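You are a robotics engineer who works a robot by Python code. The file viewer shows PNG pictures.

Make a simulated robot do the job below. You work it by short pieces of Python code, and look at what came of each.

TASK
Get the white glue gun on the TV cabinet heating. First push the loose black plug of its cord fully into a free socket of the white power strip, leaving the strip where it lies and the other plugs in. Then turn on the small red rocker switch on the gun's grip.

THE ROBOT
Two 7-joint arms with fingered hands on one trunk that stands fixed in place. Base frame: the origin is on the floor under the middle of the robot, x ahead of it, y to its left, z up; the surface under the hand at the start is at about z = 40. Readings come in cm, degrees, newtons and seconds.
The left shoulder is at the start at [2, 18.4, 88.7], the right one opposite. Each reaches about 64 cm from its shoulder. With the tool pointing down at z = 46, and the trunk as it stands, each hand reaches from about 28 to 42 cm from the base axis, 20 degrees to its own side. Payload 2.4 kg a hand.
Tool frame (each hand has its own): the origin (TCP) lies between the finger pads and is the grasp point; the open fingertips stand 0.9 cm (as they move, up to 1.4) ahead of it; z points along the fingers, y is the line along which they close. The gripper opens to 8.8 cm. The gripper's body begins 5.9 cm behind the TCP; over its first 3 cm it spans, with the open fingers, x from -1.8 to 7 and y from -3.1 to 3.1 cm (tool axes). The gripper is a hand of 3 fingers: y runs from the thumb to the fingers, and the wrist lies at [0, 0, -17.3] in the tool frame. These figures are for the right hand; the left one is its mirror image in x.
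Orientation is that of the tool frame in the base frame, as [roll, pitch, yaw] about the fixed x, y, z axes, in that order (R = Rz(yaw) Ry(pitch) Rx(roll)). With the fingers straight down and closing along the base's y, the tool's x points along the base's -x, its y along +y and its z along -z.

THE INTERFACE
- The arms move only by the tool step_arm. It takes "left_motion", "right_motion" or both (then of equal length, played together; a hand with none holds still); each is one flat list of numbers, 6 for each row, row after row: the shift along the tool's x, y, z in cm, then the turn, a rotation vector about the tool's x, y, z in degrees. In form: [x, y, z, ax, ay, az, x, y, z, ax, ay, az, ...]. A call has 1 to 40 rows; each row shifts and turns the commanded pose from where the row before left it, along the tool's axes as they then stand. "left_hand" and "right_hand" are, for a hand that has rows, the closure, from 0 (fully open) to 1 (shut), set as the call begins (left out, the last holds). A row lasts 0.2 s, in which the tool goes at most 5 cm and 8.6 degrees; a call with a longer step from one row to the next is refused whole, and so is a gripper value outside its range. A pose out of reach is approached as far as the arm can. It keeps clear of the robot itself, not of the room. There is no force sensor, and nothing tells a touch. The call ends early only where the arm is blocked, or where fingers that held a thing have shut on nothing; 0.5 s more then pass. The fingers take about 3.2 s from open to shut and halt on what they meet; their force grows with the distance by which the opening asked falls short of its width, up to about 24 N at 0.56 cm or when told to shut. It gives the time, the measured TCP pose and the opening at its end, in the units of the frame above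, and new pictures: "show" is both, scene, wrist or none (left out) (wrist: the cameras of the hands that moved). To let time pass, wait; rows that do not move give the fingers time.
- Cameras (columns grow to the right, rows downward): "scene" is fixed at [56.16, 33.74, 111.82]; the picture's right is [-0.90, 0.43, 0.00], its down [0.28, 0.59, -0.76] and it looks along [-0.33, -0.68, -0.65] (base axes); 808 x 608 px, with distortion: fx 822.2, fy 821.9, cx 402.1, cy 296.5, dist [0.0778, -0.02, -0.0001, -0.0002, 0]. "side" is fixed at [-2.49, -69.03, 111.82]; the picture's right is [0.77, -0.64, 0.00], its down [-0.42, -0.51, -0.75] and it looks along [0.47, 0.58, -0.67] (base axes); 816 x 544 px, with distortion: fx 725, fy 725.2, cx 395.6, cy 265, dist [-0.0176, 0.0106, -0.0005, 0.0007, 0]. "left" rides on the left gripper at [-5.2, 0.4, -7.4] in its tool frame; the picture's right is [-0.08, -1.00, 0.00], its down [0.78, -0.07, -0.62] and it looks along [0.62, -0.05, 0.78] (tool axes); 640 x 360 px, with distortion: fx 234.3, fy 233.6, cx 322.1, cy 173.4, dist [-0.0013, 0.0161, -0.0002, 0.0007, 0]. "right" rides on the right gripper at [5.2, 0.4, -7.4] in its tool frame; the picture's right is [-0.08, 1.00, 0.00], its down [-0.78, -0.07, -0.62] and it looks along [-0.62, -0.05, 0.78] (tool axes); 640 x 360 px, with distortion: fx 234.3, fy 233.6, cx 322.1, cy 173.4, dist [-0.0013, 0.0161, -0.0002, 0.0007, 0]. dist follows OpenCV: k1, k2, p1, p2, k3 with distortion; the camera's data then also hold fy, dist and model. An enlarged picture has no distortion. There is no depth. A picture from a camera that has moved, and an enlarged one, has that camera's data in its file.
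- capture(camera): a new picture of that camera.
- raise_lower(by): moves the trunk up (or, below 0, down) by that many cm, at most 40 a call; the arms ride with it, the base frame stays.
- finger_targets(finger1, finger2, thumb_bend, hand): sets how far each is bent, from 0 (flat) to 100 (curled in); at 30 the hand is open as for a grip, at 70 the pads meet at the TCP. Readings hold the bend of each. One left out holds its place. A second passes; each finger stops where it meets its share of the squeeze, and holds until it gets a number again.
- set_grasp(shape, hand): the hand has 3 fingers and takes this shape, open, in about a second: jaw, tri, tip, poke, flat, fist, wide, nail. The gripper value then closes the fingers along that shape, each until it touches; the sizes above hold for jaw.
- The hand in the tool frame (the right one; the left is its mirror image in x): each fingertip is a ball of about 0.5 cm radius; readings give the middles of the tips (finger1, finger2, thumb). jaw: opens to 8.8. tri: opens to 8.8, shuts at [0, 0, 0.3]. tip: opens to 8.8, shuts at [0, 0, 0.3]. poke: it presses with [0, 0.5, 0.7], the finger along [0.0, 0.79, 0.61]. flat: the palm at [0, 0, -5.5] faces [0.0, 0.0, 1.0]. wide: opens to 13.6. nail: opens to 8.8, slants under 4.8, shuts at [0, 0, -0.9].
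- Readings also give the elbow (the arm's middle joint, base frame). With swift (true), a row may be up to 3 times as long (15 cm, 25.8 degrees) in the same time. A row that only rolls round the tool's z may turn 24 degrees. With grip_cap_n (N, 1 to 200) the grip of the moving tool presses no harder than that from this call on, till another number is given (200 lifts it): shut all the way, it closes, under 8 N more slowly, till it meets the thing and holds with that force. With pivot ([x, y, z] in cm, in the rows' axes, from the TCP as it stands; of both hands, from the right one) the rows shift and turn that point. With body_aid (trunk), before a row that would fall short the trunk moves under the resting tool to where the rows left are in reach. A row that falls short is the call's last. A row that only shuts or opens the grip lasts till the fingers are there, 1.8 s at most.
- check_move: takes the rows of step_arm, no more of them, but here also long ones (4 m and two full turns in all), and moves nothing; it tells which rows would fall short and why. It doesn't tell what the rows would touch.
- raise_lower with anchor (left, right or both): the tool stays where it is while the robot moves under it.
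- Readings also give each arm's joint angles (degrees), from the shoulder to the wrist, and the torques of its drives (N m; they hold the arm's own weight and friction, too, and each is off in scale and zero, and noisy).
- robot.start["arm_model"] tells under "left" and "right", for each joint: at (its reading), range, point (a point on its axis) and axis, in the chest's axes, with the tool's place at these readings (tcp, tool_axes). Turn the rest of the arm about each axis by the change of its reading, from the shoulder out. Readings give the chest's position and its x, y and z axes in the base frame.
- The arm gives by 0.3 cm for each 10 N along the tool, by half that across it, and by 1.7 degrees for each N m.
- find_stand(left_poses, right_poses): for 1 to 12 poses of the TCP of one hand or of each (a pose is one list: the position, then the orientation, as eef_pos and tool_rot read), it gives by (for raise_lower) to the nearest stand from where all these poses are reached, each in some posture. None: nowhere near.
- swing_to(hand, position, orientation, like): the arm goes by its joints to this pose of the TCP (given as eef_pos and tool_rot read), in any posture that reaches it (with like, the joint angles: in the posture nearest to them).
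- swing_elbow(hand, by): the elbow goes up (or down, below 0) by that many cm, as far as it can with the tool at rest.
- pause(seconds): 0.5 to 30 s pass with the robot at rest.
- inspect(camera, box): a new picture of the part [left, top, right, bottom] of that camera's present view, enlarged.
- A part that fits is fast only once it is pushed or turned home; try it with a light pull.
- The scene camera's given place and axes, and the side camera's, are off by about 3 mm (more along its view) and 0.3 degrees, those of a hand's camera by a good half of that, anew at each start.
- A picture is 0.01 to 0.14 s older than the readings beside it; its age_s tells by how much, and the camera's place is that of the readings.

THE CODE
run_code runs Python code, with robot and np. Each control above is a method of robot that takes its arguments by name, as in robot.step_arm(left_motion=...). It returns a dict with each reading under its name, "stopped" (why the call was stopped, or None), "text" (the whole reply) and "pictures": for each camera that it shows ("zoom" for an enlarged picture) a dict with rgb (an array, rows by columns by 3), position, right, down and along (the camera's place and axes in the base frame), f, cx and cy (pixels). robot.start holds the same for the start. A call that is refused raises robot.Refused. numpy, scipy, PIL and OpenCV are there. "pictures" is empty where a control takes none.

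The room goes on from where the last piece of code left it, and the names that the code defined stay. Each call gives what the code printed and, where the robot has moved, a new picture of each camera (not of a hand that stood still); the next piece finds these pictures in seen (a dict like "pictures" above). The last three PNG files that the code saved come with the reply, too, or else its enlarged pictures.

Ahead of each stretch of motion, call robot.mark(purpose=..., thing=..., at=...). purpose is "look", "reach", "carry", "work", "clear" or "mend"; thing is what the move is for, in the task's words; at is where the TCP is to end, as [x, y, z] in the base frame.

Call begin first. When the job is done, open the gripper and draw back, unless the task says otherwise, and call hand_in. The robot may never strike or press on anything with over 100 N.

Request:
begin()

```text
The code runs in /workdir/runs/start0.
clock: 0.0
left_eef_pos: [22.45, -1.42, 63.69]
left_tool_rot: [180.0, 0.1, -179.8]
left_finger_gap: 8.78
left_shape: jaw
left_bend: [30.0, 30.0, 30.0]
left_fingertips: [[-0.75, 4.86, 0.33], [0.79, 4.9, 0.37], [0.02, -4.92, 0.29]]
left_joint angles: [103.8, 1.6, 58.7, 113.5, 91.3, 56.5, 17.8]
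left_joint torques: [5.27, 0.24, 1.63, -0.17, -0.04, 0.04, 0.0]
left_elbow: [25.81, 16.78, 92.9]
right_eef_pos: [19.5, -26.01, 69.02]
right_tool_rot: [180.0, -0.1, 180.0]
right_finger_gap: 8.82
right_shape: jaw
right_bend: [30.0, 30.0, 30.0]
right_fingertips: [[0.77, 4.87, 0.39], [-0.81, 4.91, 0.41], [0.0, -5.0, 0.29]]
right_joint angles: [152.9, 15.4, -19.1, 143.8, -37.5, -7.1, -76.7]
right_joint torques: [4.0, -1.84, 0.05, -0.62, -0.03, -0.04, 0.01]
right_elbow: [14.61, -25.47, 107.96]
trunk travel left (down, up): [-10.0, 73.0]
chest position: [0.04, 0.03, 88.58]
chest axes: [[1.0, 0.0002, -0.0002], [-0.0002, 1.0, 0.0001], [0.0002, -0.0001, 1.0]]
at 0 s; pictures: scene, right, left, side
```

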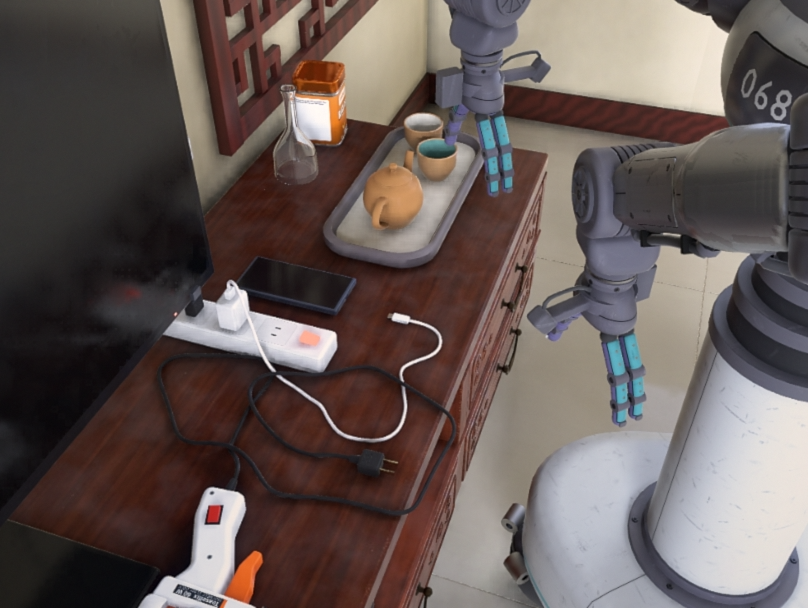

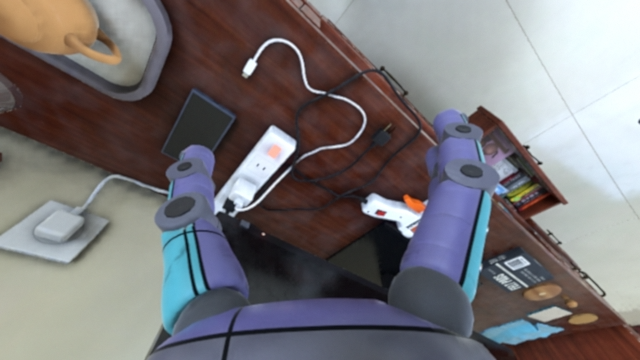

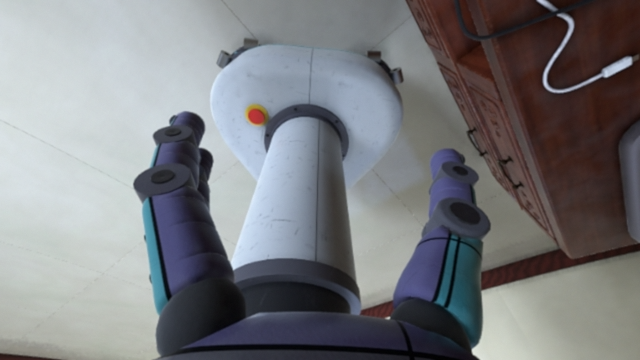

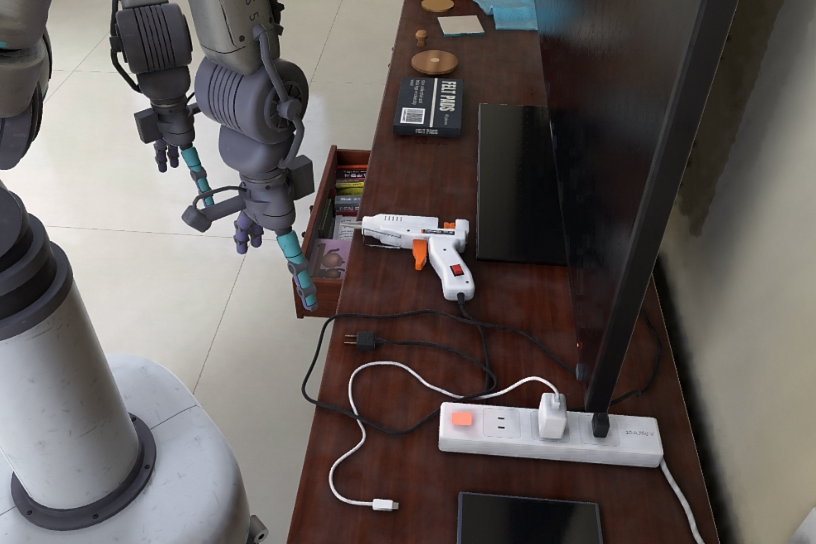

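```python
import numpy as np, cv2, json
from PIL import Image
S=robot.start
print(S.keys())
for k,v in S['pictures'].items():
    print(k,{a:(b if a!='rgb' else b.shape) for a,b in v.items()})
print(S['arm_model'])
a=robot.inspect(camera='scene',box=[330,420,430,495]); print(a['text'])
print({k:(b if k!='rgb' else b.shape) for k,b in a['pictures']['zoom'].items()})
b=robot.inspect(camera='side',box=[325,315,400,365])
c=robot.inspect(camera='side',box=[430,375,580,475])
```

```text
dict_keys(['stopped', 'text', 'clock', 'left_eef_pos', 'left_tool_rot', 'left_finger_gap', 'left_shape', 'left_bend', 'left_fingertips', 'left_joint angles', 'left_joint torques', 'left_elbow', 'right_eef_pos', 'right_tool_rot', 'right_finger_gap', 'right_shape', 'right_bend', 'right_fingertips', 'right_joint angles', 'right_joint torques', 'right_elbow', 'trunk travel left (down, up)', 'chest position', 'chest axes', 'pictures', 'arm_model'])
scene {'position': array([ 56.16,  33.74, 111.82]), 'right': array([-0.9005,  0.4349,  0.    ]), 'down': array([ 0.2834,  0.5869, -0.7584]), 'along': array([-0.3298, -0.6829, -0.6518]), 'f': 822.2, 'cx': 402.1, 'cy': 296.5, 'fy': 821.9, 'dist': array([ 0.0778, -0.02  , -0.0001, -0.0002,  0.    ]), 'model': 'radial', 'age_s': 0.081, 'rgb': (608, 808, 3)}
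right {'position': array([ 14.55, -25.65,  76.29]), 'right': array([0.0844, 0.9964, 0.0015]), 'down': array([ 0.78  , -0.067 ,  0.6222]), 'along': array([ 0.62  , -0.0514, -0.7829]), 'f': 234.3, 'cx': 322.1, 'cy': 173.4, 'fy': 233.6, 'dist': array([-0.0013,  0.0161, -0.0002,  0.0007,  0.    ]), 'model': 'radial', 'age_s': 0.027, 'rgb': (360, 640, 3)}
left {'position': array([27.76, -1.12, 71.05]), 'right': array([ 8.650e-02, -9.962e-01, -1.000e-04]), 'down': array([-0.7815, -0.0679,  0.6203]), 'along': array([-0.618 , -0.0535, -0.7844]), 'f': 234.3, 'cx': 322.1, 'cy': 173.4, 'fy': 233.6, 'dist': array([-0.0013,  0.0161, -0.0002,  0.0007,  0.    ]), 'model': 'radial', 'age_s': 0.032, 'rgb': (360, 640, 3)}
side {'position': array([ -2.49, -69.03, 111.82]), 'right': array([ 0.7716, -0.6361,  0.    ]), 'down': array([-0.424 , -0.5143, -0.7455]), 'along': array([ 0.4742,  0.5752, -0.6665]), 'f': 725.0, 'cx': 395.6, 'cy': 265.0, 'fy': 725.2, 'dist': array([-0.0176,  0.0106, -0.0005,  0.0007,  0.    ]), 'model': 'radial', 'age_s': 0.104, 'rgb': (544, 816, 3)}
{'left': {'at': [103.81, 1.58, 58.74, 113.54, 91.28, 56.49, 17.77], 'range': [[-66.0, 170.0], [-23.0, 147.0], [-147.0, 147.0], [2.0, 144.0], [-164.0, 164.0], [-115.0, 115.0], [-172.0, 172.0]], 'point': [[1.98, 12.33, 0.02], [1.98, 18.44, 0.02], [8.94, 18.64, 1.74], [25.58, 16.86, 4.43], [26.28, 10.42, 0.58], [22.48, -1.51, -7.71], [22.48, -1.51, -13.21]], 'axis': [[0.0, -1.0, 0.0001], [-0.2389, 0.0001, 0.9711], [-0.9707, -0.0275, -0.2388], [0.1903, 0.5187, -0.8335], [0.2532, 0.7944, 0.5522], [0.9525, -0.3045, 0.0012], [-0.0012, 0.0002, 1.0]], 'slides': [False, False, False, False, False, False, False], 'tcp': [22.5, -1.51, -25.02], 'tool_axes': [[-1.0, -0.0008, -0.0012], [-0.0008, 1.0, -0.0002], [0.0012, -0.0002, -1.0]]},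 'right': {'at': [152.89, 15.42, -19.1, 143.81, -37.5, -7.08, -76.71], 'range': [[-66.0, 170.0], [-23.0, 147.0], [-147.0, 147.0], [2.0, 144.0], [-164.0, 164.0], [-115.0, 115.0], [-172.0, 172.0]], 'point': [[1.98, -12.31, 0.02], [1.98, -18.42, 0.03], [5.13, -20.33, 6.18], [14.58, -25.61, 19.22], [17.8, -26.49, 12.46], [19.58, -26.06, -2.44], [19.58, -26.06, -7.94]], 'axis': [[0.0, -1.0, 0.0001], [0.8903, 0.0, -0.4554], [0.439, -0.2659, 0.8582], [0.4058, 0.9109, 0.0746], [0.119, 0.0283, -0.9925], [0.2297, -0.9733, -0.0002], [-0.0009, 0.0, -1.0]], 'slides': [False, False, False, False, False, False, False], 'tcp': [19.57, -26.06, -19.75], 'tool_axes': [[-1.0, 0.0002, 0.0009], [0.0002, 1.0, 0.0], [-0.0009, 0.0, -1.0]]}}
8.10 times; it has an f, cx and cy of its own
{'position': array([ 56.16,  33.74, 111.82]), 'right': array([-0.9005,  0.4349,  0.    ]), 'down': array([ 0.2834,  0.5869, -0.7584]), 'along': array([-0.3298, -0.6829, -0.6518]), 'f': 6659.6, 'cx': 582.3, 'cy': -995.4, 'age_s': 0.081, 'rgb': (609, 808, 3)}
at 0 s; pictures: 002_zoom.png, 003_zoom.png, 004_zoom.png
```

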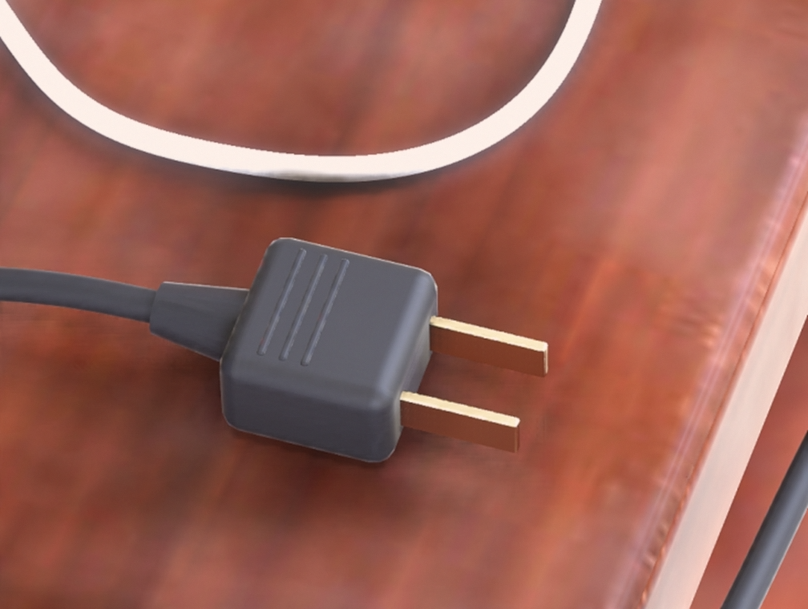

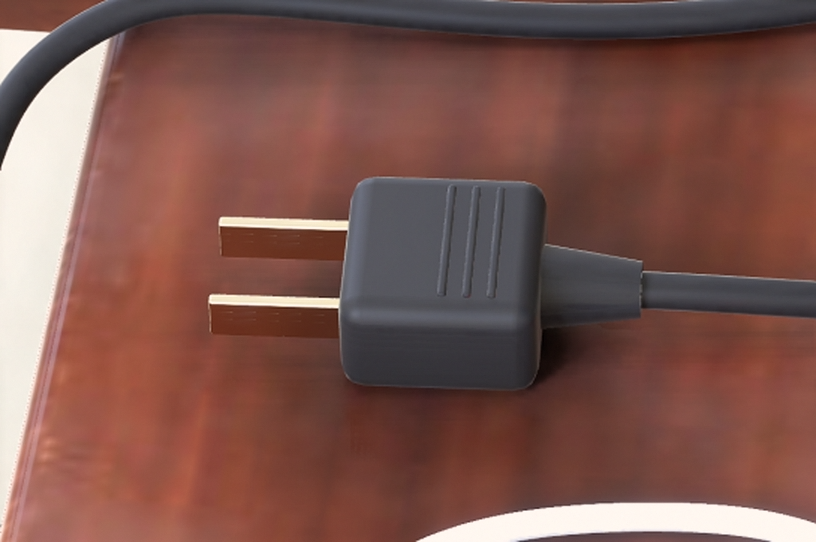

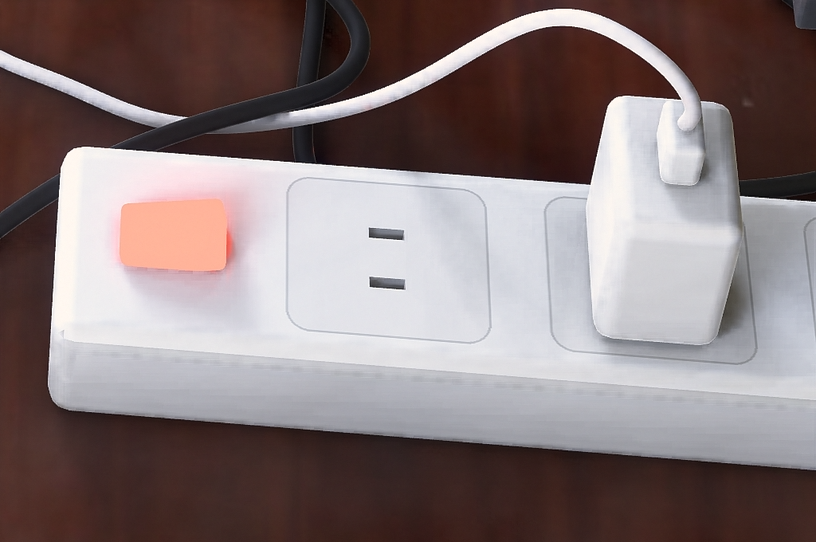

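```python
Z={}
Z['plug_sc']=a['pictures']['zoom'];Z['plug_sd']=b['pictures']['zoom'];Z['strip_sd']=c['pictures']['zoom']
def insp(name,cam,box):
    Z[name]=robot.inspect(camera=cam,box=box)['pictures']['zoom']; return Z[name]
insp('strip_sc','scene',[205,275,345,380])
insp('cords_sc','scene',[140,300,470,548])
insp('cords_sd','side',[290,270,620,490])
```

```text
at 0 s; pictures: 005_zoom.png, 006_zoom.png, 007_zoom.png
```

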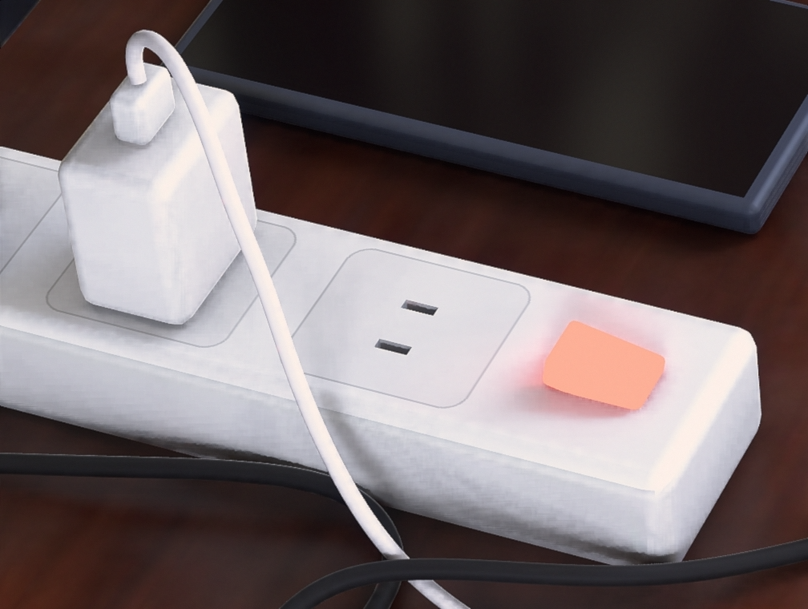

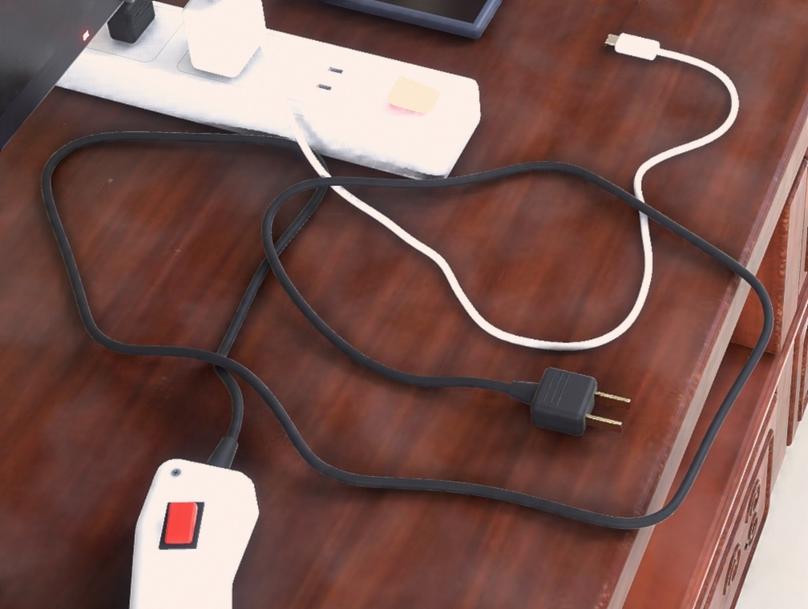

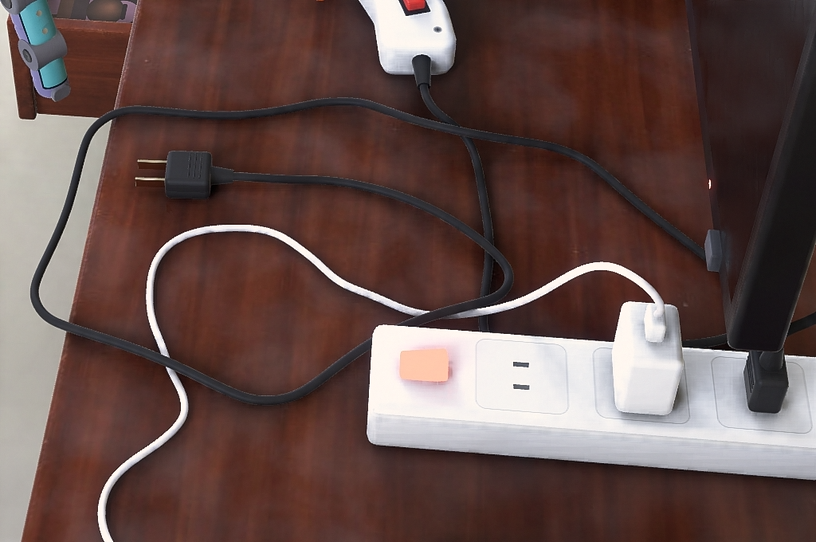

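```python
insp('gun_sc','scene',[175,480,265,548])
insp('gun_sd','side',[425,245,495,292])
insp('gunall_sd','side',[340,190,520,310])
```

```text
at 0 s; pictures: 008_zoom.png, 009_zoom.png, 010_zoom.png
```

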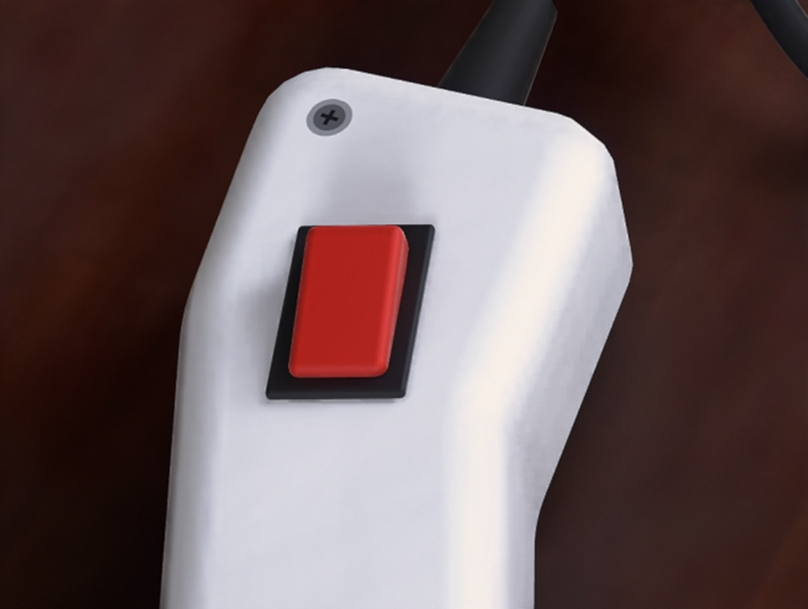

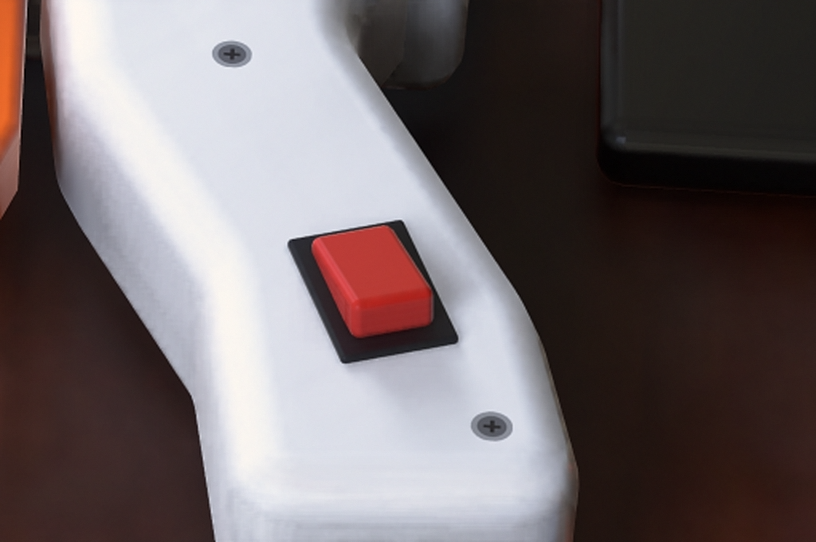

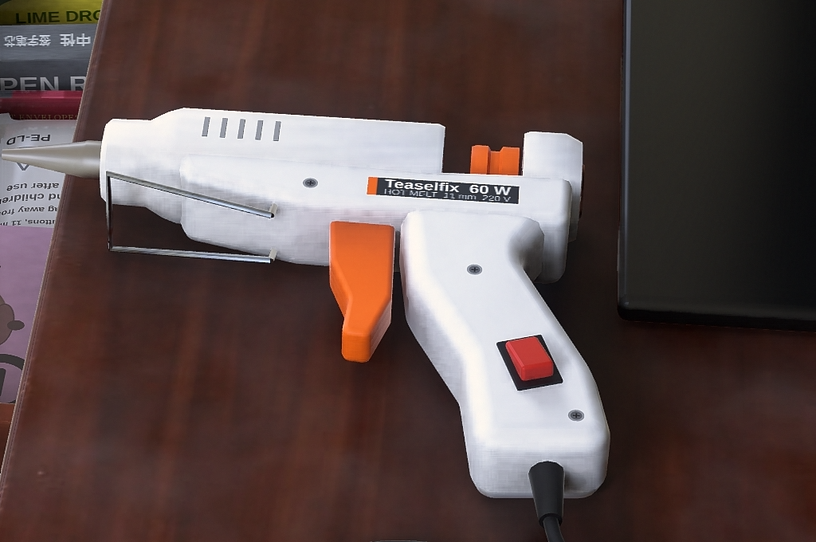

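```python
from scipy.spatial.transform import Rotation as Rot
np.set_printoptions(precision=2,suppress=True,linewidth=160)
def ray(P,uv):
    f=P['f'];fy=P.get('fy',f)
    if P.get('dist') is not None:
        K=np.array([[f,0,P['cx']],[0,fy,P['cy']],[0,0,1.]])
        x,y=cv2.undistortPoints(np.array([[uv]],float),K,np.array(P['dist']))[0,0]
    else:
        x,y=(uv[0]-P['cx'])/f,(uv[1]-P['cy'])/fy
    d=np.array(P['along'])+x*np.array(P['right'])+y*np.array(P['down'])
    return np.array(P['position'],float),d/np.linalg.norm(d)
def proj(P,X):
    X=np.atleast_2d(X)-P['position']
    c=np.stack([X@P['right'],X@P['down'],X@P['along']],1)
    f=P['f'];fy=P.get('fy',f)
    K=np.array([[f,0,P['cx']],[0,fy,P['cy']],[0,0,1.]])
    d=np.array(P['dist']) if P.get('dist') is not None else np.zeros(5)
    return cv2.projectPoints(c,np.zeros(3),np.zeros(3),K,d)[0][:,0]
def tri(*obs):
    A=np.zeros((3,3));b=np.zeros(3);R=[]
    for P,uv in obs:
        o,d=ray(P,uv);M=np.eye(3)-np.outer(d,d);A+=M;b+=M@o;R.append((o,M))
    X=np.linalg.solve(A,b)
    return X,[M@(o-X) for o,M in R]
def onz(P,uv,z):
    o,d=ray(P,uv);return o+d*(z-o[2])/d[2]
# scene looks from +y side, side camera from -y side
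print('blade tips top')
print(tri((Z['plug_sc'],(547,344)),(Z['plug_sd'],(209,299))))
print(tri((Z['plug_sc'],(518,420)),(Z['plug_sd'],(219,221))))
print('blade roots top')
print(tri((Z['plug_sc'],(432,319)),(Z['plug_sd'],(340,301))))
print(tri((Z['plug_sc'],(402,395)),(Z['plug_sd'],(348,225))))
print('ribs')
for s1,s2 in [((302,250),(491,297)),((324,255),(467,296)),((346,261),(442,294)),((262,354),(501,189)),((284,359),(477,188)),((306,364),(452,187))]:
    print(tri((Z['plug_sc'],s1),(Z['plug_sd'],s2)))
print('relief end', tri((Z['plug_sc'],(156,307)),(Z['plug_sd'],(642,289))))
print('slots')
print(tri((Z['strip_sc'],(419.5,307.5)),(Z['strip_sd'],(387.5,283))))
print(tri((Z['strip_sc'],(393,347)),(Z['strip_sd'],(386.5,234))))
print('screw',tri((Z['gun_sc'],(329,117)),(Z['gun_sd'],(491.5,426))))
print('bezel')
for s1,s2 in [((298,226),(458,342)),((435,225),(342,363)),((405,398),(288,240)),((265,399),(402,220))]:
    print(tri((Z['gun_sc'],s1),(Z['gun_sd'],s2)))
print('rocker')
for s1,s2 in [((311,228),(430,290)),((402,228),(354,303)),((385,368),(314,238)),((291,368),(388,226))]:
    print(tri((Z['gun_sc'],s1),(Z['gun_sd'],s2)))
```

```text
blade tips top
(array([ 32.73, -15.81,  41.55]), [array([ 0.01, -0.01,  0.  ]), array([-0.01,  0.01, -0.  ])])
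(array([ 33.59, -14.86,  41.54]), [array([ 0.02, -0.01,  0.  ]), array([-0.02,  0.01, -0.  ])])
blade roots top
(array([ 33.92, -16.83,  41.55]), [array([ 0.01, -0.  ,  0.  ]), array([-0.01,  0.  , -0.  ])])
(array([ 34.77, -15.89,  41.52]), [array([ 0.02, -0.01,  0.  ]), array([-0.02,  0.01, -0.  ])])
ribs
(array([ 35.13, -18.27,  42.01]), [array([ 0.02, -0.01,  0.  ]), array([-0.02,  0.01, -0.  ])])
(array([ 34.91, -18.08,  42.01]), [array([ 0.01, -0.01,  0.  ]), array([-0.01,  0.01, -0.  ])])
(array([ 34.69, -17.86,  42.01]), [array([ 0.01, -0.  ,  0.  ]), array([-0.01,  0.  , -0.  ])])
(array([ 36.29, -16.96,  42.  ]), [array([ 0.01, -0.01,  0.  ]), array([-0.01,  0.01, -0.  ])])
(array([ 36.07, -16.76,  42.  ]), [array([ 0.01, -0.  ,  0.  ]), array([-0.01,  0.  , -0.  ])])
(array([ 35.85, -16.56,  42.  ]), [array([ 0.01, -0.  ,  0.  ]), array([-0.01,  0.  , -0.  ])])
relief end (array([ 37.02, -18.79,  41.27]), [array([ 0.03, -0.02,  0.  ]), array([-0.03,  0.02, -0.  ])])
slots
(array([ 37.78, -38.99,  43.59]), [array([ 0.02, -0.01,  0.01]), array([-0.02,  0.01, -0.01])])
(array([ 38.67, -38.1 ,  43.57]), [array([ 0.02, -0.01,  0.01]), array([-0.02,  0.01, -0.01])])
screw (array([ 51.53, -19.08,  43.53]), [array([ 0.04, -0.02,  0.01]), array([-0.04,  0.02, -0.01])])
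bezel
(array([ 52.23, -17.79,  43.58]), [array([ 0.05, -0.03,  0.02]), array([-0.05,  0.03, -0.02])])
(array([ 50.88, -17.17,  43.57]), [array([ 0.04, -0.02,  0.01]), array([-0.04,  0.02, -0.01])])
(array([ 51.82, -15.15,  43.62]), [array([ 0.02, -0.01,  0.01]), array([-0.02,  0.01, -0.01])])
(array([ 53.16, -15.78,  43.62]), [array([ 0.03, -0.02,  0.01]), array([-0.03,  0.02, -0.01])])
rocker
(array([ 52.15, -17.31,  44.12]), [array([ 0.03, -0.02,  0.01]), array([-0.03,  0.02, -0.01])])
(array([ 51.27, -16.89,  44.12]), [array([ 0.02, -0.01,  0.01]), array([-0.02,  0.01, -0.01])])
(array([ 51.93, -15.48,  43.81]), [array([ 0.01, -0.01,  0.  ]), array([-0.01,  0.01, -0.  ])])
(array([ 52.81, -15.9 ,  43.81]), [array([ 0.04, -0.02,  0.01]), array([-0.04,  0.02, -0.01])])
at 0 s; pictures: none, as the robot has not moved
```

```python
insp('hand_sc','scene',[400,40,600,205])
insp('hand_sd','side',[150,140,380,320])
insp('lhand_sc','scene',[560,320,700,435])
```

```text
at 0 s; pictures: 011_zoom.png, 012_zoom.png, 013_zoom.png
```

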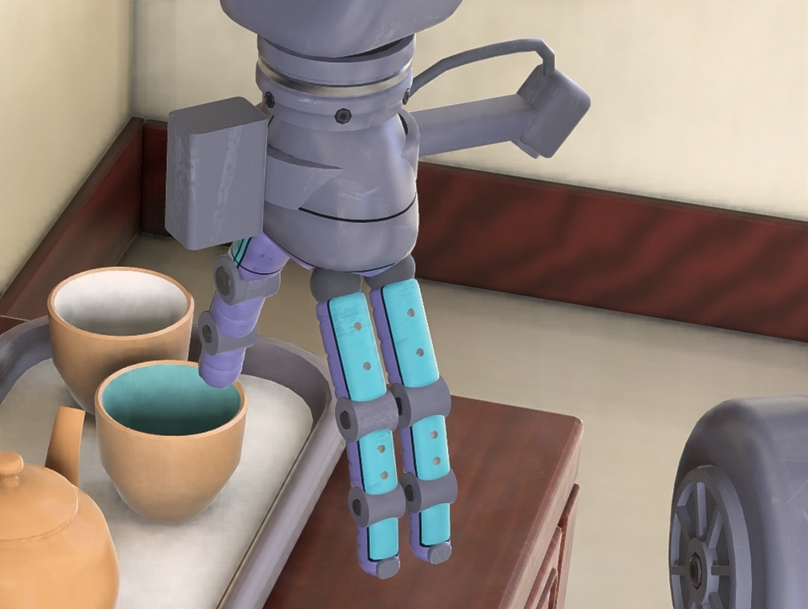

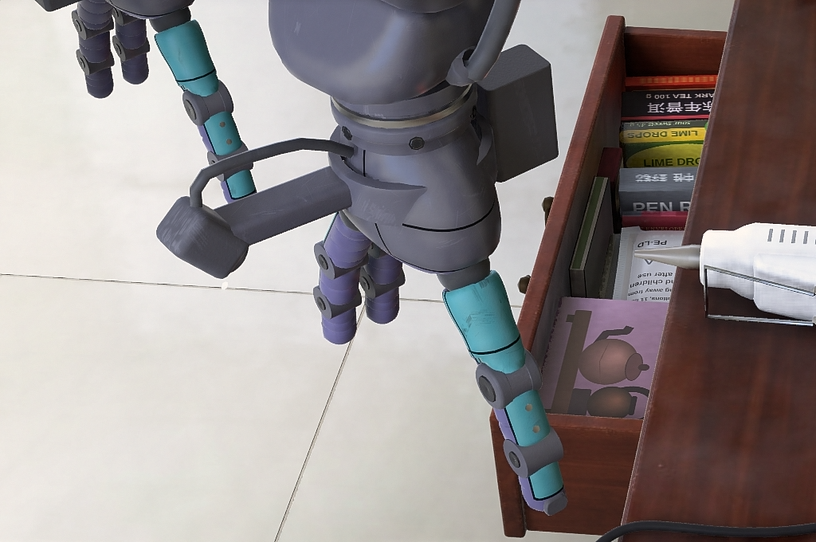

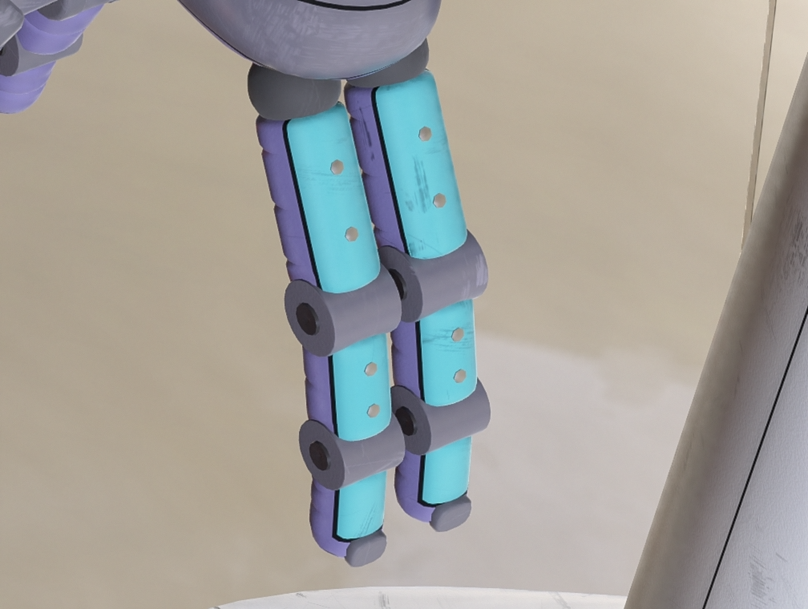

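```python
def RM(rpy): return Rot.from_euler('xyz',rpy,degrees=True).as_matrix()
def RPY(R): return Rot.from_matrix(R).as_euler('xyz',degrees=True)
p0=np.array(S['right_eef_pos']);R0=RM(S['right_tool_rot'])
for n,s1,s2 in [('box top',(168,112),(551,63)),('box bot',(165,225),(558,157)),('box top2',(191,136),(524,44)),('thumb tip',(219,368),(540,495)),('f1 tip',(430,545),(339,328)),('f2 tip',(377,558),(382,308))]:
    X,r=tri((Z['hand_sc'],s1),(Z['hand_sd'],s2));print(n,X,R0.T@(X-p0),np.linalg.norm(r[0]))
SC=S['pictures']['scene'];SD=S['pictures']['side'];RC=S['pictures']['right']
print('TV corner',tri((SC,(213,272)),(SD,(586,410))))
print('TV led',tri((SC,(175,315)),(SD,(578,345))))
print('charger top', tri((Z['strip_sc'],(234,95)),(Z['strip_sd'],(615,225))),tri((Z['strip_sc'],(160,185)),(Z['strip_sd'],(615,100))))
print('usb top', tri((Z['strip_sc'],(146,38)),(Z['strip_sd'],(686,90))))
print('switch', tri((Z['strip_sc'],(573,322)),(Z['strip_sd'],(225,270))),tri((Z['strip_sc'],(640,410)),(Z['strip_sd'],(122,204))))
print('strip corner', tri((Z['strip_sc'],(748,332)),(Z['strip_sd'],(60,335))),tri((Z['strip_sc'],(660,490)),(Z['strip_sd'],(72,152))))
print('wrist cam proj of socket',proj(RC,[38.22,-38.55,43.58]),proj(RC,[35.2,-17.1,42]))
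insp('r0_sock','right',[230,130,320,180])
insp('r0_plug','right',[350,115,420,155])
insp('r0_all','right',[160,60,480,240])
```

```text
box top [ 23.54 -26.87  79.18] [ -4.03  -0.86 -10.16] 0.025846226095752715
box bot [ 23.47 -26.94  76.15] [-3.96 -0.93 -7.14] 0.004673617343657561
box top2 [ 23.57 -25.58  79.12] [ -4.05   0.43 -10.11] 4.060380935766398e-05
thumb tip [ 19.3  -31.21  68.89] [ 0.2  -5.2   0.13] 0.039408810114528674
f1 tip [ 18.65 -21.24  68.79] [0.85 4.77 0.23] 0.03479192597228057
f2 tip [ 20.16 -21.29  68.8 ] [-0.66  4.72  0.22] 0.014734456947997
TV corner (array([ 42.99, -45.68,  49.28]), [array([ 0.06, -0.04,  0.03]), array([-0.06,  0.04, -0.03])])
TV led (array([ 49.05, -39.38,  49.81]), [array([ 0.04, -0.03,  0.02]), array([-0.04,  0.03, -0.02])])
charger top (array([ 40.09, -42.64,  47.47]), [array([ 0.08, -0.05,  0.04]), array([-0.08,  0.05, -0.04])]) (array([ 42.36, -40.54,  47.53]), [array([ 0.05, -0.03,  0.02]), array([-0.05,  0.03, -0.02])])
usb top (array([ 41.87, -42.32,  49.95]), [array([-0.02,  0.01, -0.01]), array([ 0.02, -0.01,  0.01])])
switch (array([ 35.16, -36.77,  43.98]), [array([ 0.01, -0.01,  0.  ]), array([-0.01,  0.01, -0.  ])]) (array([ 34.79, -34.01,  43.69]), [array([-0.,  0., -0.]), array([ 0., -0.,  0.])])
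strip corner (array([ 31.76, -35.5 ,  43.37]), [array([ 0.04, -0.02,  0.01]), array([-0.04,  0.02, -0.01])]) (array([ 35.13, -32.09,  43.26]), [array([-0.,  0., -0.]), array([ 0., -0.,  0.])])
wrist cam proj of socket [[259.74 167.55]] [[383.16 138.82]]
at 0 s; pictures: 014_zoom.png, 015_zoom.png, 016_zoom.png
```

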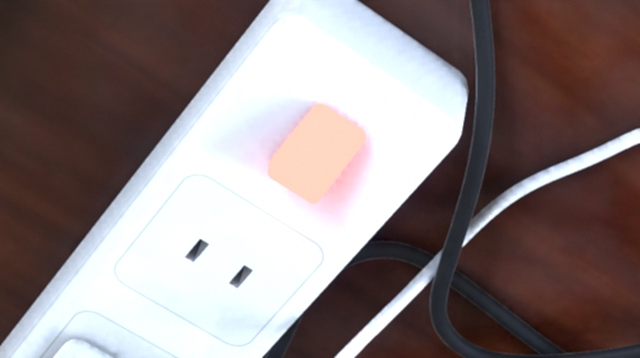

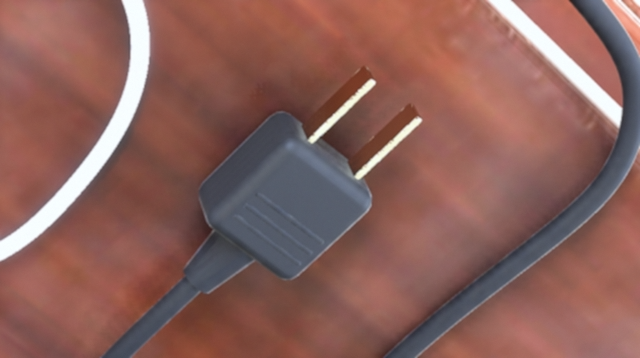

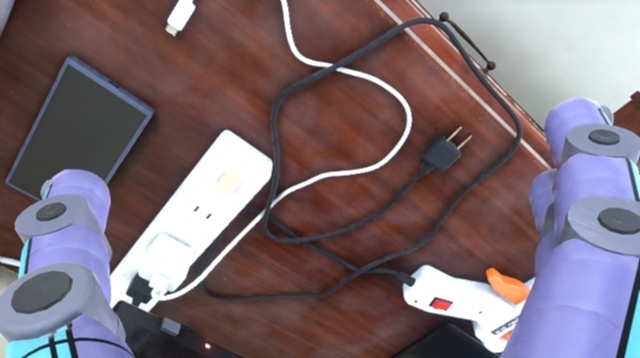

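```python
from scipy.optimize import least_squares
AM=S['arm_model']['right']
q0=np.array(AM['at']);PT=np.array(AM['point']);AX=np.array(AM['axis']);AX/=np.linalg.norm(AX,axis=1)[:,None];RG=np.array(AM['range'])
def fk(q,chz=88.58,allp=False):
    R=np.eye(3);t=np.zeros(3);pts=[]
    for i in range(7):
        pts.append(R@PT[i]+t)
        Ri=Rot.from_rotvec(AX[i]*np.radians(q[i]-q0[i])).as_matrix()
        t=R@(PT[i]-Ri@PT[i])+t;R=R@Ri
    c=np.array([0,0,chz+0.15])
    p=R@np.array(AM['tcp'])+t+c;Rt=R@np.array(AM['tool_axes']).T
    return (p,Rt,np.array(pts)+c) if allp else (p,Rt)
def ik(p,R,qi,chz,w=0.002):
    def f(q):
        pp,RR=fk(q,chz)
        return np.r_[pp-p,Rot.from_matrix(RR@R.T).as_rotvec()*20,w*(q-qi)]
    r=least_squares(f,np.clip(qi,RG[:,0]+.01,RG[:,1]-.01),bounds=(RG[:,0],RG[:,1]))
    return r.x,np.linalg.norm(r.fun[:6])
print(fk(q0))
for n,o in [('tipA',[(Z['plug_sc'],(547,344)),(Z['plug_sd'],(209,299)),(Z['r0_plug'],(373,81))]),('tipB',[(Z['plug_sc'],(518,420)),(Z['plug_sd'],(219,221)),(Z['r0_plug'],(419,119))]),
  ('slotA',[(Z['strip_sc'],(419.5,307.5)),(Z['strip_sd'],(387.5,283)),(Z['r0_sock'],(197,250.5))]),('slotB',[(Z['strip_sc'],(393,347)),(Z['strip_sd'],(386.5,234)),(Z['r0_sock'],(241,276))])]:
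    print(n,tri(*o))
bdir=np.array([-0.755,0.655,0]);bdir/=np.linalg.norm(bdir);dn=np.array([0,0,-1.])
def Rg(th,b=bdir):
    t=np.radians(th);z=b*np.sin(t)+dn*np.cos(t);x=-b*np.cos(t)+dn*np.sin(t);return np.c_[x,np.cross(z,x),z]
sdir=np.array([0.707,-0.707,0]);sdir/=np.linalg.norm(sdir)
def Ri_(th,s=sdir):
    t=np.radians(th);z=dn*np.sin(t)+s*np.cos(t);x=-dn*np.cos(t)+s*np.sin(t);return np.c_[x,np.cross(z,x),z]
rng=np.random.default_rng(0)
for th in [22]:
  for nm,p,R in [('g',np.array([35.3,-17.2,41.3]),Rg(th)),('i',np.array([37.7,-38.0,44.6]),Ri_(th))]:
    print(nm,th,RPY(R))
    for k in range(10):
        q,e=ik(p,R,np.r_[rng.uniform(30,100),rng.uniform(10,60),rng.uniform(-60,60),70,rng.uniform(-160,160),rng.uniform(-90,90),rng.uniform(-160,160)],78.6)
        if e<0.1: print(q,fk(q,78.6,True)[2][3])
    print(robot.find_stand(right_poses=[list(p)+list(RPY(R))])['text'])
```

```text
(array([ 19.57, -26.06,  68.98]), array([[-1.,  0., -0.],
       [ 0.,  1.,  0.],
       [ 0.,  0., -1.]]))
tipA (array([ 32.75, -15.86,  41.55]), [array([-0.01,  0.04, -0.02]), array([-0.04,  0.05,  0.02]), array([ 0.05, -0.09,  0.  ])])
tipB (array([ 33.61, -14.93,  41.54]), [array([-0.01,  0.04, -0.02]), array([-0.04,  0.06,  0.02]), array([ 0.05, -0.1 , -0.  ])])
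slotA (array([ 37.78, -38.92,  43.52]), [array([ 0.02, -0.08,  0.08]), array([ 0.02, -0.03, -0.  ]), array([-0.04,  0.11, -0.07])])
slotB (array([ 38.67, -38.04,  43.51]), [array([ 0.03, -0.08,  0.07]), array([ 0.02, -0.03,  0.  ]), array([-0.05,  0.1 , -0.07])])
g 22 [180.    22.   -40.94]
[ 78.04  21.05  43.07  50.04 -37.57 -57.51 137.67] [ 24.05 -25.35  72.15]
[ 82.39  14.81  24.83  49.96 164.    53.89 -51.08] [ 24.87 -23.48  73.32]
[  84.71    3.62   -1.54   49.95 -161.44   54.17  -66.3 ] [ 25.51 -20.01  73.97]
[ 82.11  15.46  26.46  50.02 -18.07 -54.09 129.81] [ 24.8  -23.68  73.25]
[ 74.23  24.06  54.97  49.99 130.02  60.98 -38.13] [ 23.43 -26.22  71.16]
[ 80.05  18.69  35.61  49.99 150.9   55.73 -45.59] [ 24.41 -24.64  72.68]
[ 50.15  25.65 116.75  49.97  77.44  83.97 -32.3 ] [ 20.07 -26.67  65.22]
[ 75.83 -14.81 -50.24  50.06  73.87 -70.23  96.4 ] [ 24.5  -14.26  71.37]
[  81.85   -7.4   -27.57   49.96 -129.47   61.17  -78.3 ] [ 25.29 -16.55  73.1 ]
[ 82.4   14.81  24.82  49.99 164.    53.87 -51.07] [ 24.87 -23.48  73.33]
by: -10.0
i 22 [180. -68. -45.]
[ 75.48  -8.56 -31.48  83.66  44.21  50.96 118.77] [ 24.52 -16.22  70.63]
[76.61 37.16 28.62 83.64 10.5  75.33 69.63] [ 20.73 -31.87  71.95]
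[82.32 12.63 -4.59 83.66 30.48 65.71 96.44] [ 24.72 -23.86  73.08]
[80.68 28.71 15.5  83.64 18.1  72.91 79.49] [ 22.61 -29.3   72.84]
[  38.87   52.5    93.73   83.68  164.    -73.76 -144.3 ] [ 12.56 -35.81  65.93]
[ 75.1   -9.15 -32.38  83.67  44.55  50.44 119.48] [ 24.45 -16.01  70.51]
[  38.83   52.5    93.82   83.69  164.    -73.75 -144.36] [ 12.55 -35.81  65.93]
[ 77.96  -3.95 -24.97  83.67  41.43  54.79 113.61] [ 24.9  -17.89  71.46]
[  79.83   31.18   19.03   83.68 -164.    -73.75 -103.31] [ 22.12 -30.08  72.65]
[  79.83   31.18   19.03   83.68 -164.    -73.75 -103.31] [ 22.12 -30.08  72.65]
by: -10.0
at 0 s; pictures: scene, side
```

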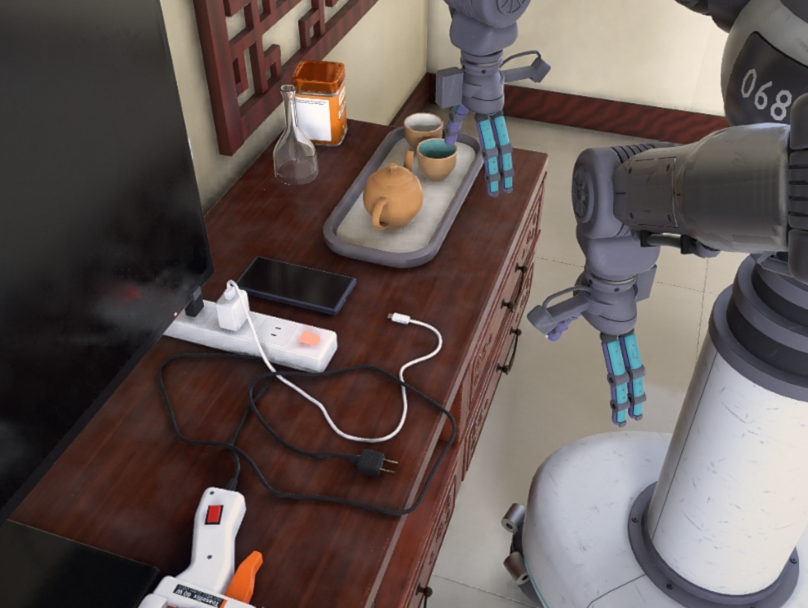

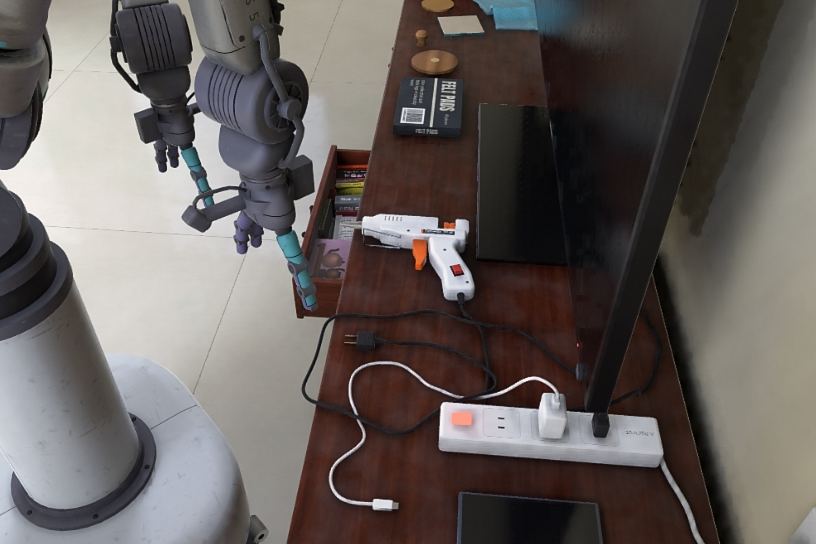

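```python
def sph(n=300):
    i=np.arange(n)+.5;ph=np.arccos(1-2*i/n);t=np.pi*(1+5**.5)*i
    return np.c_[np.cos(t)*np.sin(ph),np.sin(t)*np.sin(ph),np.cos(ph)]
SP=sph(600)
# plug frame: origin middle of the front face, a = blade direction, w = width, t = thickness
def body_pts(L,W,T,r):
    c=np.array([[a,w,t] for a in(-r,-L+r) for w in(-W/2+r,W/2-r) for t in(-T/2+r,T/2-r)])
    return (c[:,None]+r*SP[None]).reshape(-1,3)
def hull(P,X): return cv2.convexHull(proj(P,X).astype(np.float32))
sil={'plug_sc':[(285,238),(350,251),(420,267),(436,285),(437,310),(399,440),(378,462),(300,447),(235,429),(222,400),(221,365),(248,290),(270,246)],
 'plug_sd':[(372,177),(450,178),(525,181),(546,205),(545,240),(540,340),(538,372),(520,389),(440,388),(362,385),(342,365),(339,315),(347,230),(353,192)]}
def plugR(yaw): 
    a=np.array([np.cos(yaw),np.sin(yaw),0]);t=np.array([0,0,1.]);return np.c_[a,np.cross(t,a),t]
bl=[('plug_sc',(547,344),1,1),('plug_sd',(209,299),1,1),('plug_sc',(518,420),-1,1),('plug_sd',(219,221),-1,1),('plug_sc',(545,375),1,-1),('plug_sd',(211,331),1,-1),('plug_sc',(516,450),-1,-1),('plug_sd',(221,254),-1,-1)]
def res(v):
    o=v[:3];R=plugR(v[3]);B=body_pts(*v[4:8])@R.T+o;r=[]
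    for k,pts in sil.items():
        h=hull(Z[k],B);r+=[cv2.pointPolygonTest(h,(float(p[0]),float(p[1])),True) for p in pts]
    for k,uv,s,u in bl: r+=list(proj(Z[k],o+R@[v[8],s*.635,u*.315])[0]-uv)
    return np.array(r)
r=least_squares(res,[34.35,-16.36,41.23,np.radians(139),2.2,2.4,1.5,.25,1.6],diff_step=1e-4,x_scale=1)
print(r.x,np.degrees(r.x[3]),np.abs(r.fun).max())
PF=r.x.copy()
print('white cable near',onz(Z['plug_sc'],(330,168),40.7),'black',onz(Z['plug_sd'],(470,18),40.75))
print('table edge pts',onz(Z['plug_sd'],(60,270),40.5))
```

```text
[ 34.35 -16.38  41.25   2.41   2.37   2.38   1.51   0.3    1.58] 138.1405834791579 3.9415864233366165
white cable near [ 33.84 -20.38  40.7 ] black [ 38.48 -13.47  40.75]
table edge pts [ 32.12 -13.47  40.5 ]
at 0 s; pictures: none, as the robot has not moved
```

```python
def pose(r): return np.array(r['right_eef_pos'],float),RM(r['right_tool_rot'])
def rows_from(p,R,poses):
    out=[]
    for pp,RR in poses:
        out+=list(R.T@(pp-p))+list(np.degrees(Rot.from_matrix(R.T@RR).as_rotvec()));p,R=pp,RR
    return [float(x) for x in out]
def ease(n,ramp=0.2):
    t=(np.arange(n)+.5)/n;v=np.minimum(1,np.minimum(t,1-t)/ramp);return np.cumsum(v)/v.sum()
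def line(p,R,p1,R1,n,ramp=0.25):
    rv=Rot.from_matrix(R1@R.T).as_rotvec()
    return [(p+(p1-p)*u,Rot.from_rotvec(rv*u).as_matrix()@R) for u in ease(n,ramp)]
def show(r):
    for k in ['stopped','clock','right_eef_pos','right_tool_rot','right_finger_gap','right_bend','right_fingertips','right_joint angles','right_joint torques','right_elbow','chest position']: print(k,r.get(k))
TH=20
bdir=plugR(PF[3])[:,0]
RGr=Rg(TH,bdir)
G=PF[:3]-1.33*bdir;G[2]=40.5+0.85
pg=G-RGr[:,2]*0.74
print(G,pg,RPY(RGr))
ppre=pg+np.array([0,0,3.0])
robot.mark(purpose='reach',thing='loose black plug',at=[float(x) for x in pg])
r=robot.raise_lower(by=-10);show(r)
p,R=pose(r)
yaw1=RPY(RGr)[2];n=32
poses=[]
for u in ease(n,0.15):
    pp=p+(ppre-p)*np.array([np.sin(u*np.pi/2),u,u**1.6])
    poses.append((pp,RM([180,TH*u**2,180+(yaw1-180)*u])))
rows=rows_from(p,R,poses)
print(np.abs(np.array(rows).reshape(-1,6)).max(0))
print(robot.check_move(right_motion=rows)['text'])
```

```text
[ 35.34 -17.27  41.35] [ 35.53 -17.44  42.05] [180.    20.   -41.86]
stopped None
clock 1.8
right_eef_pos [19.71, -26.05, 58.93]
right_tool_rot [180.0, -0.1, 180.0]
right_finger_gap 8.82
right_bend [30.0, 30.0, 30.0]
right_fingertips [[0.77, 4.87, 0.39], [-0.81, 4.91, 0.41], [0.0, -5.0, 0.29]]
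right_joint angles [153.1, 15.5, -19.1, 143.8, -37.6, -7.3, -76.7]
right_joint torques [3.63, -2.33, 0.02, -0.9, -0.07, 0.02, 0.02]
right_elbow [14.26, -25.91, 97.8]
chest position [-0.01, 0.06, 78.64]
[0.76 0.87 0.71 2.23 1.3  8.15]
every row is in reach
right fingertips at the last pose, as now bent (base frame): [[32.6, -21.5, 44.4], [31.5, -20.5, 44.9], [38.7, -13.7, 44.8]]
at 2 s; pictures: scene, right, left, side
```

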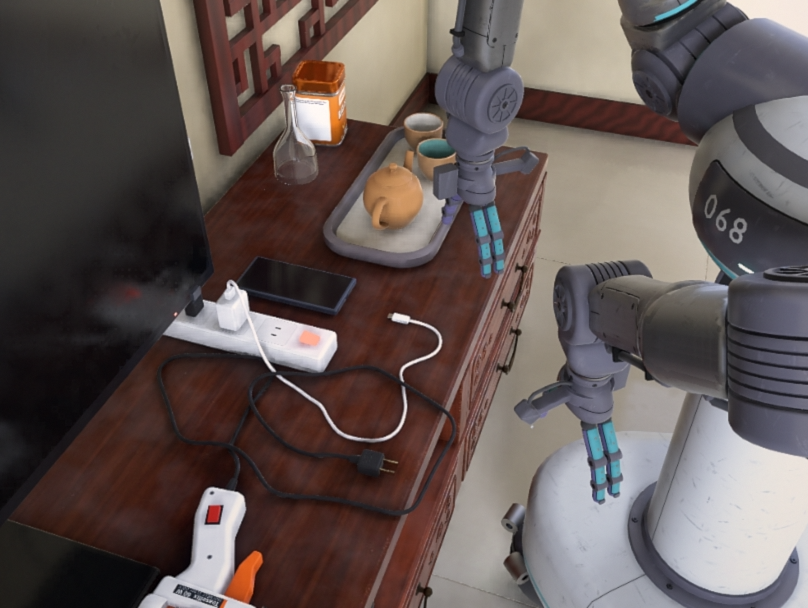

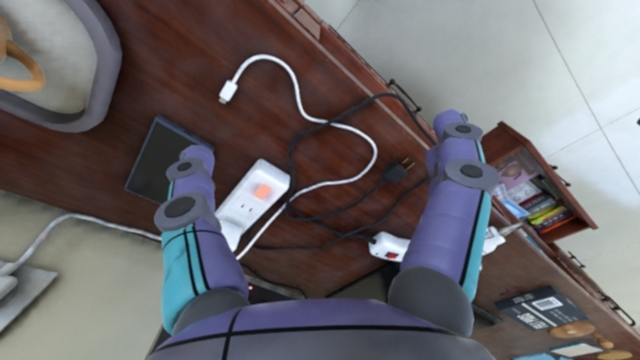

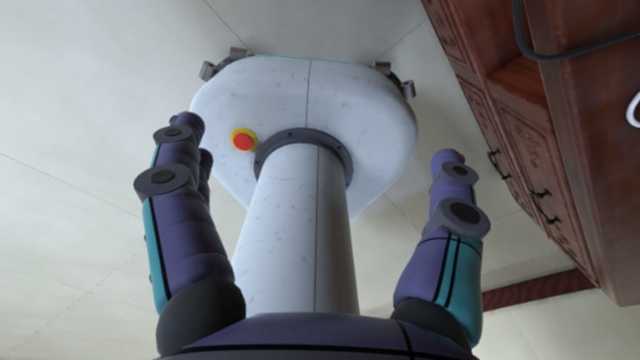

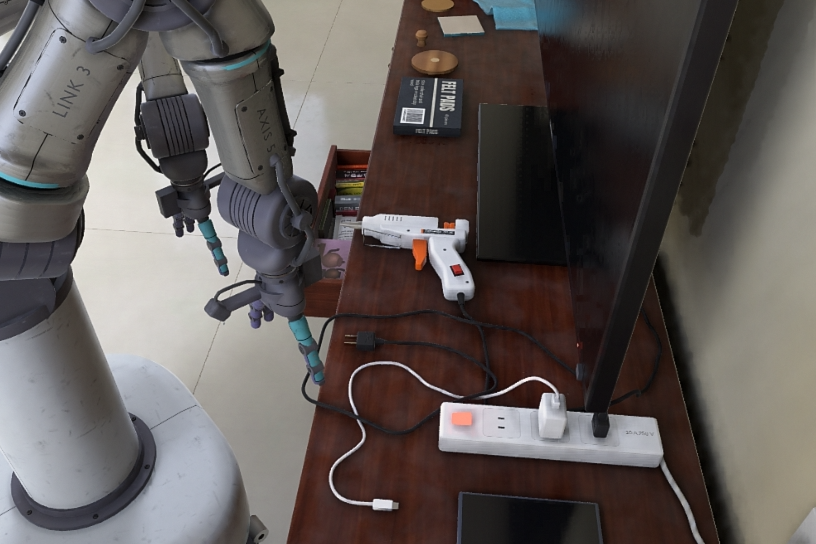

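```python
POSE={}
def inspr(name,box,rr):
    POSE[name]=pose(rr);return insp(name,'right',box)
POSE['r0_sock']=POSE['r0_plug']=pose(S)
inspr('r1_sock',[210,175,290,220],r);inspr('r1_plug',[360,148,440,193],r)
r=robot.step_arm(right_motion=rows,right_hand=0.58);show(r)
CMD=poses[-1]
inspr('r2_plug',[220,110,420,222],r)
insp('pre_sc','scene',[310,390,450,495])
insp('pre_sd','side',[300,280,430,367])
```

```text
stopped None
clock 8.5
right_eef_pos [35.44, -17.6, 44.92]
right_tool_rot [180.0, 19.8, -42.0]
right_finger_gap 3.62
right_bend [54.0, 54.0, 53.0]
right_fingertips [[0.78, 2.33, 0.41], [-0.83, 2.37, 0.38], [-0.01, -2.5, 0.31]]
right_joint angles [94.1, -7.4, -20.8, 64.5, 44.3, -55.3, 101.1]
right_joint torques [7.5, -0.42, -0.78, -1.24, -0.04, -0.06, -0.04]
right_elbow [26.05, -16.13, 78.17]
chest position [-0.0, 0.07, 78.67]
at 9 s; pictures: scene, right, side, 026_zoom.png, 027_zoom.png, 028_zoom.png
```

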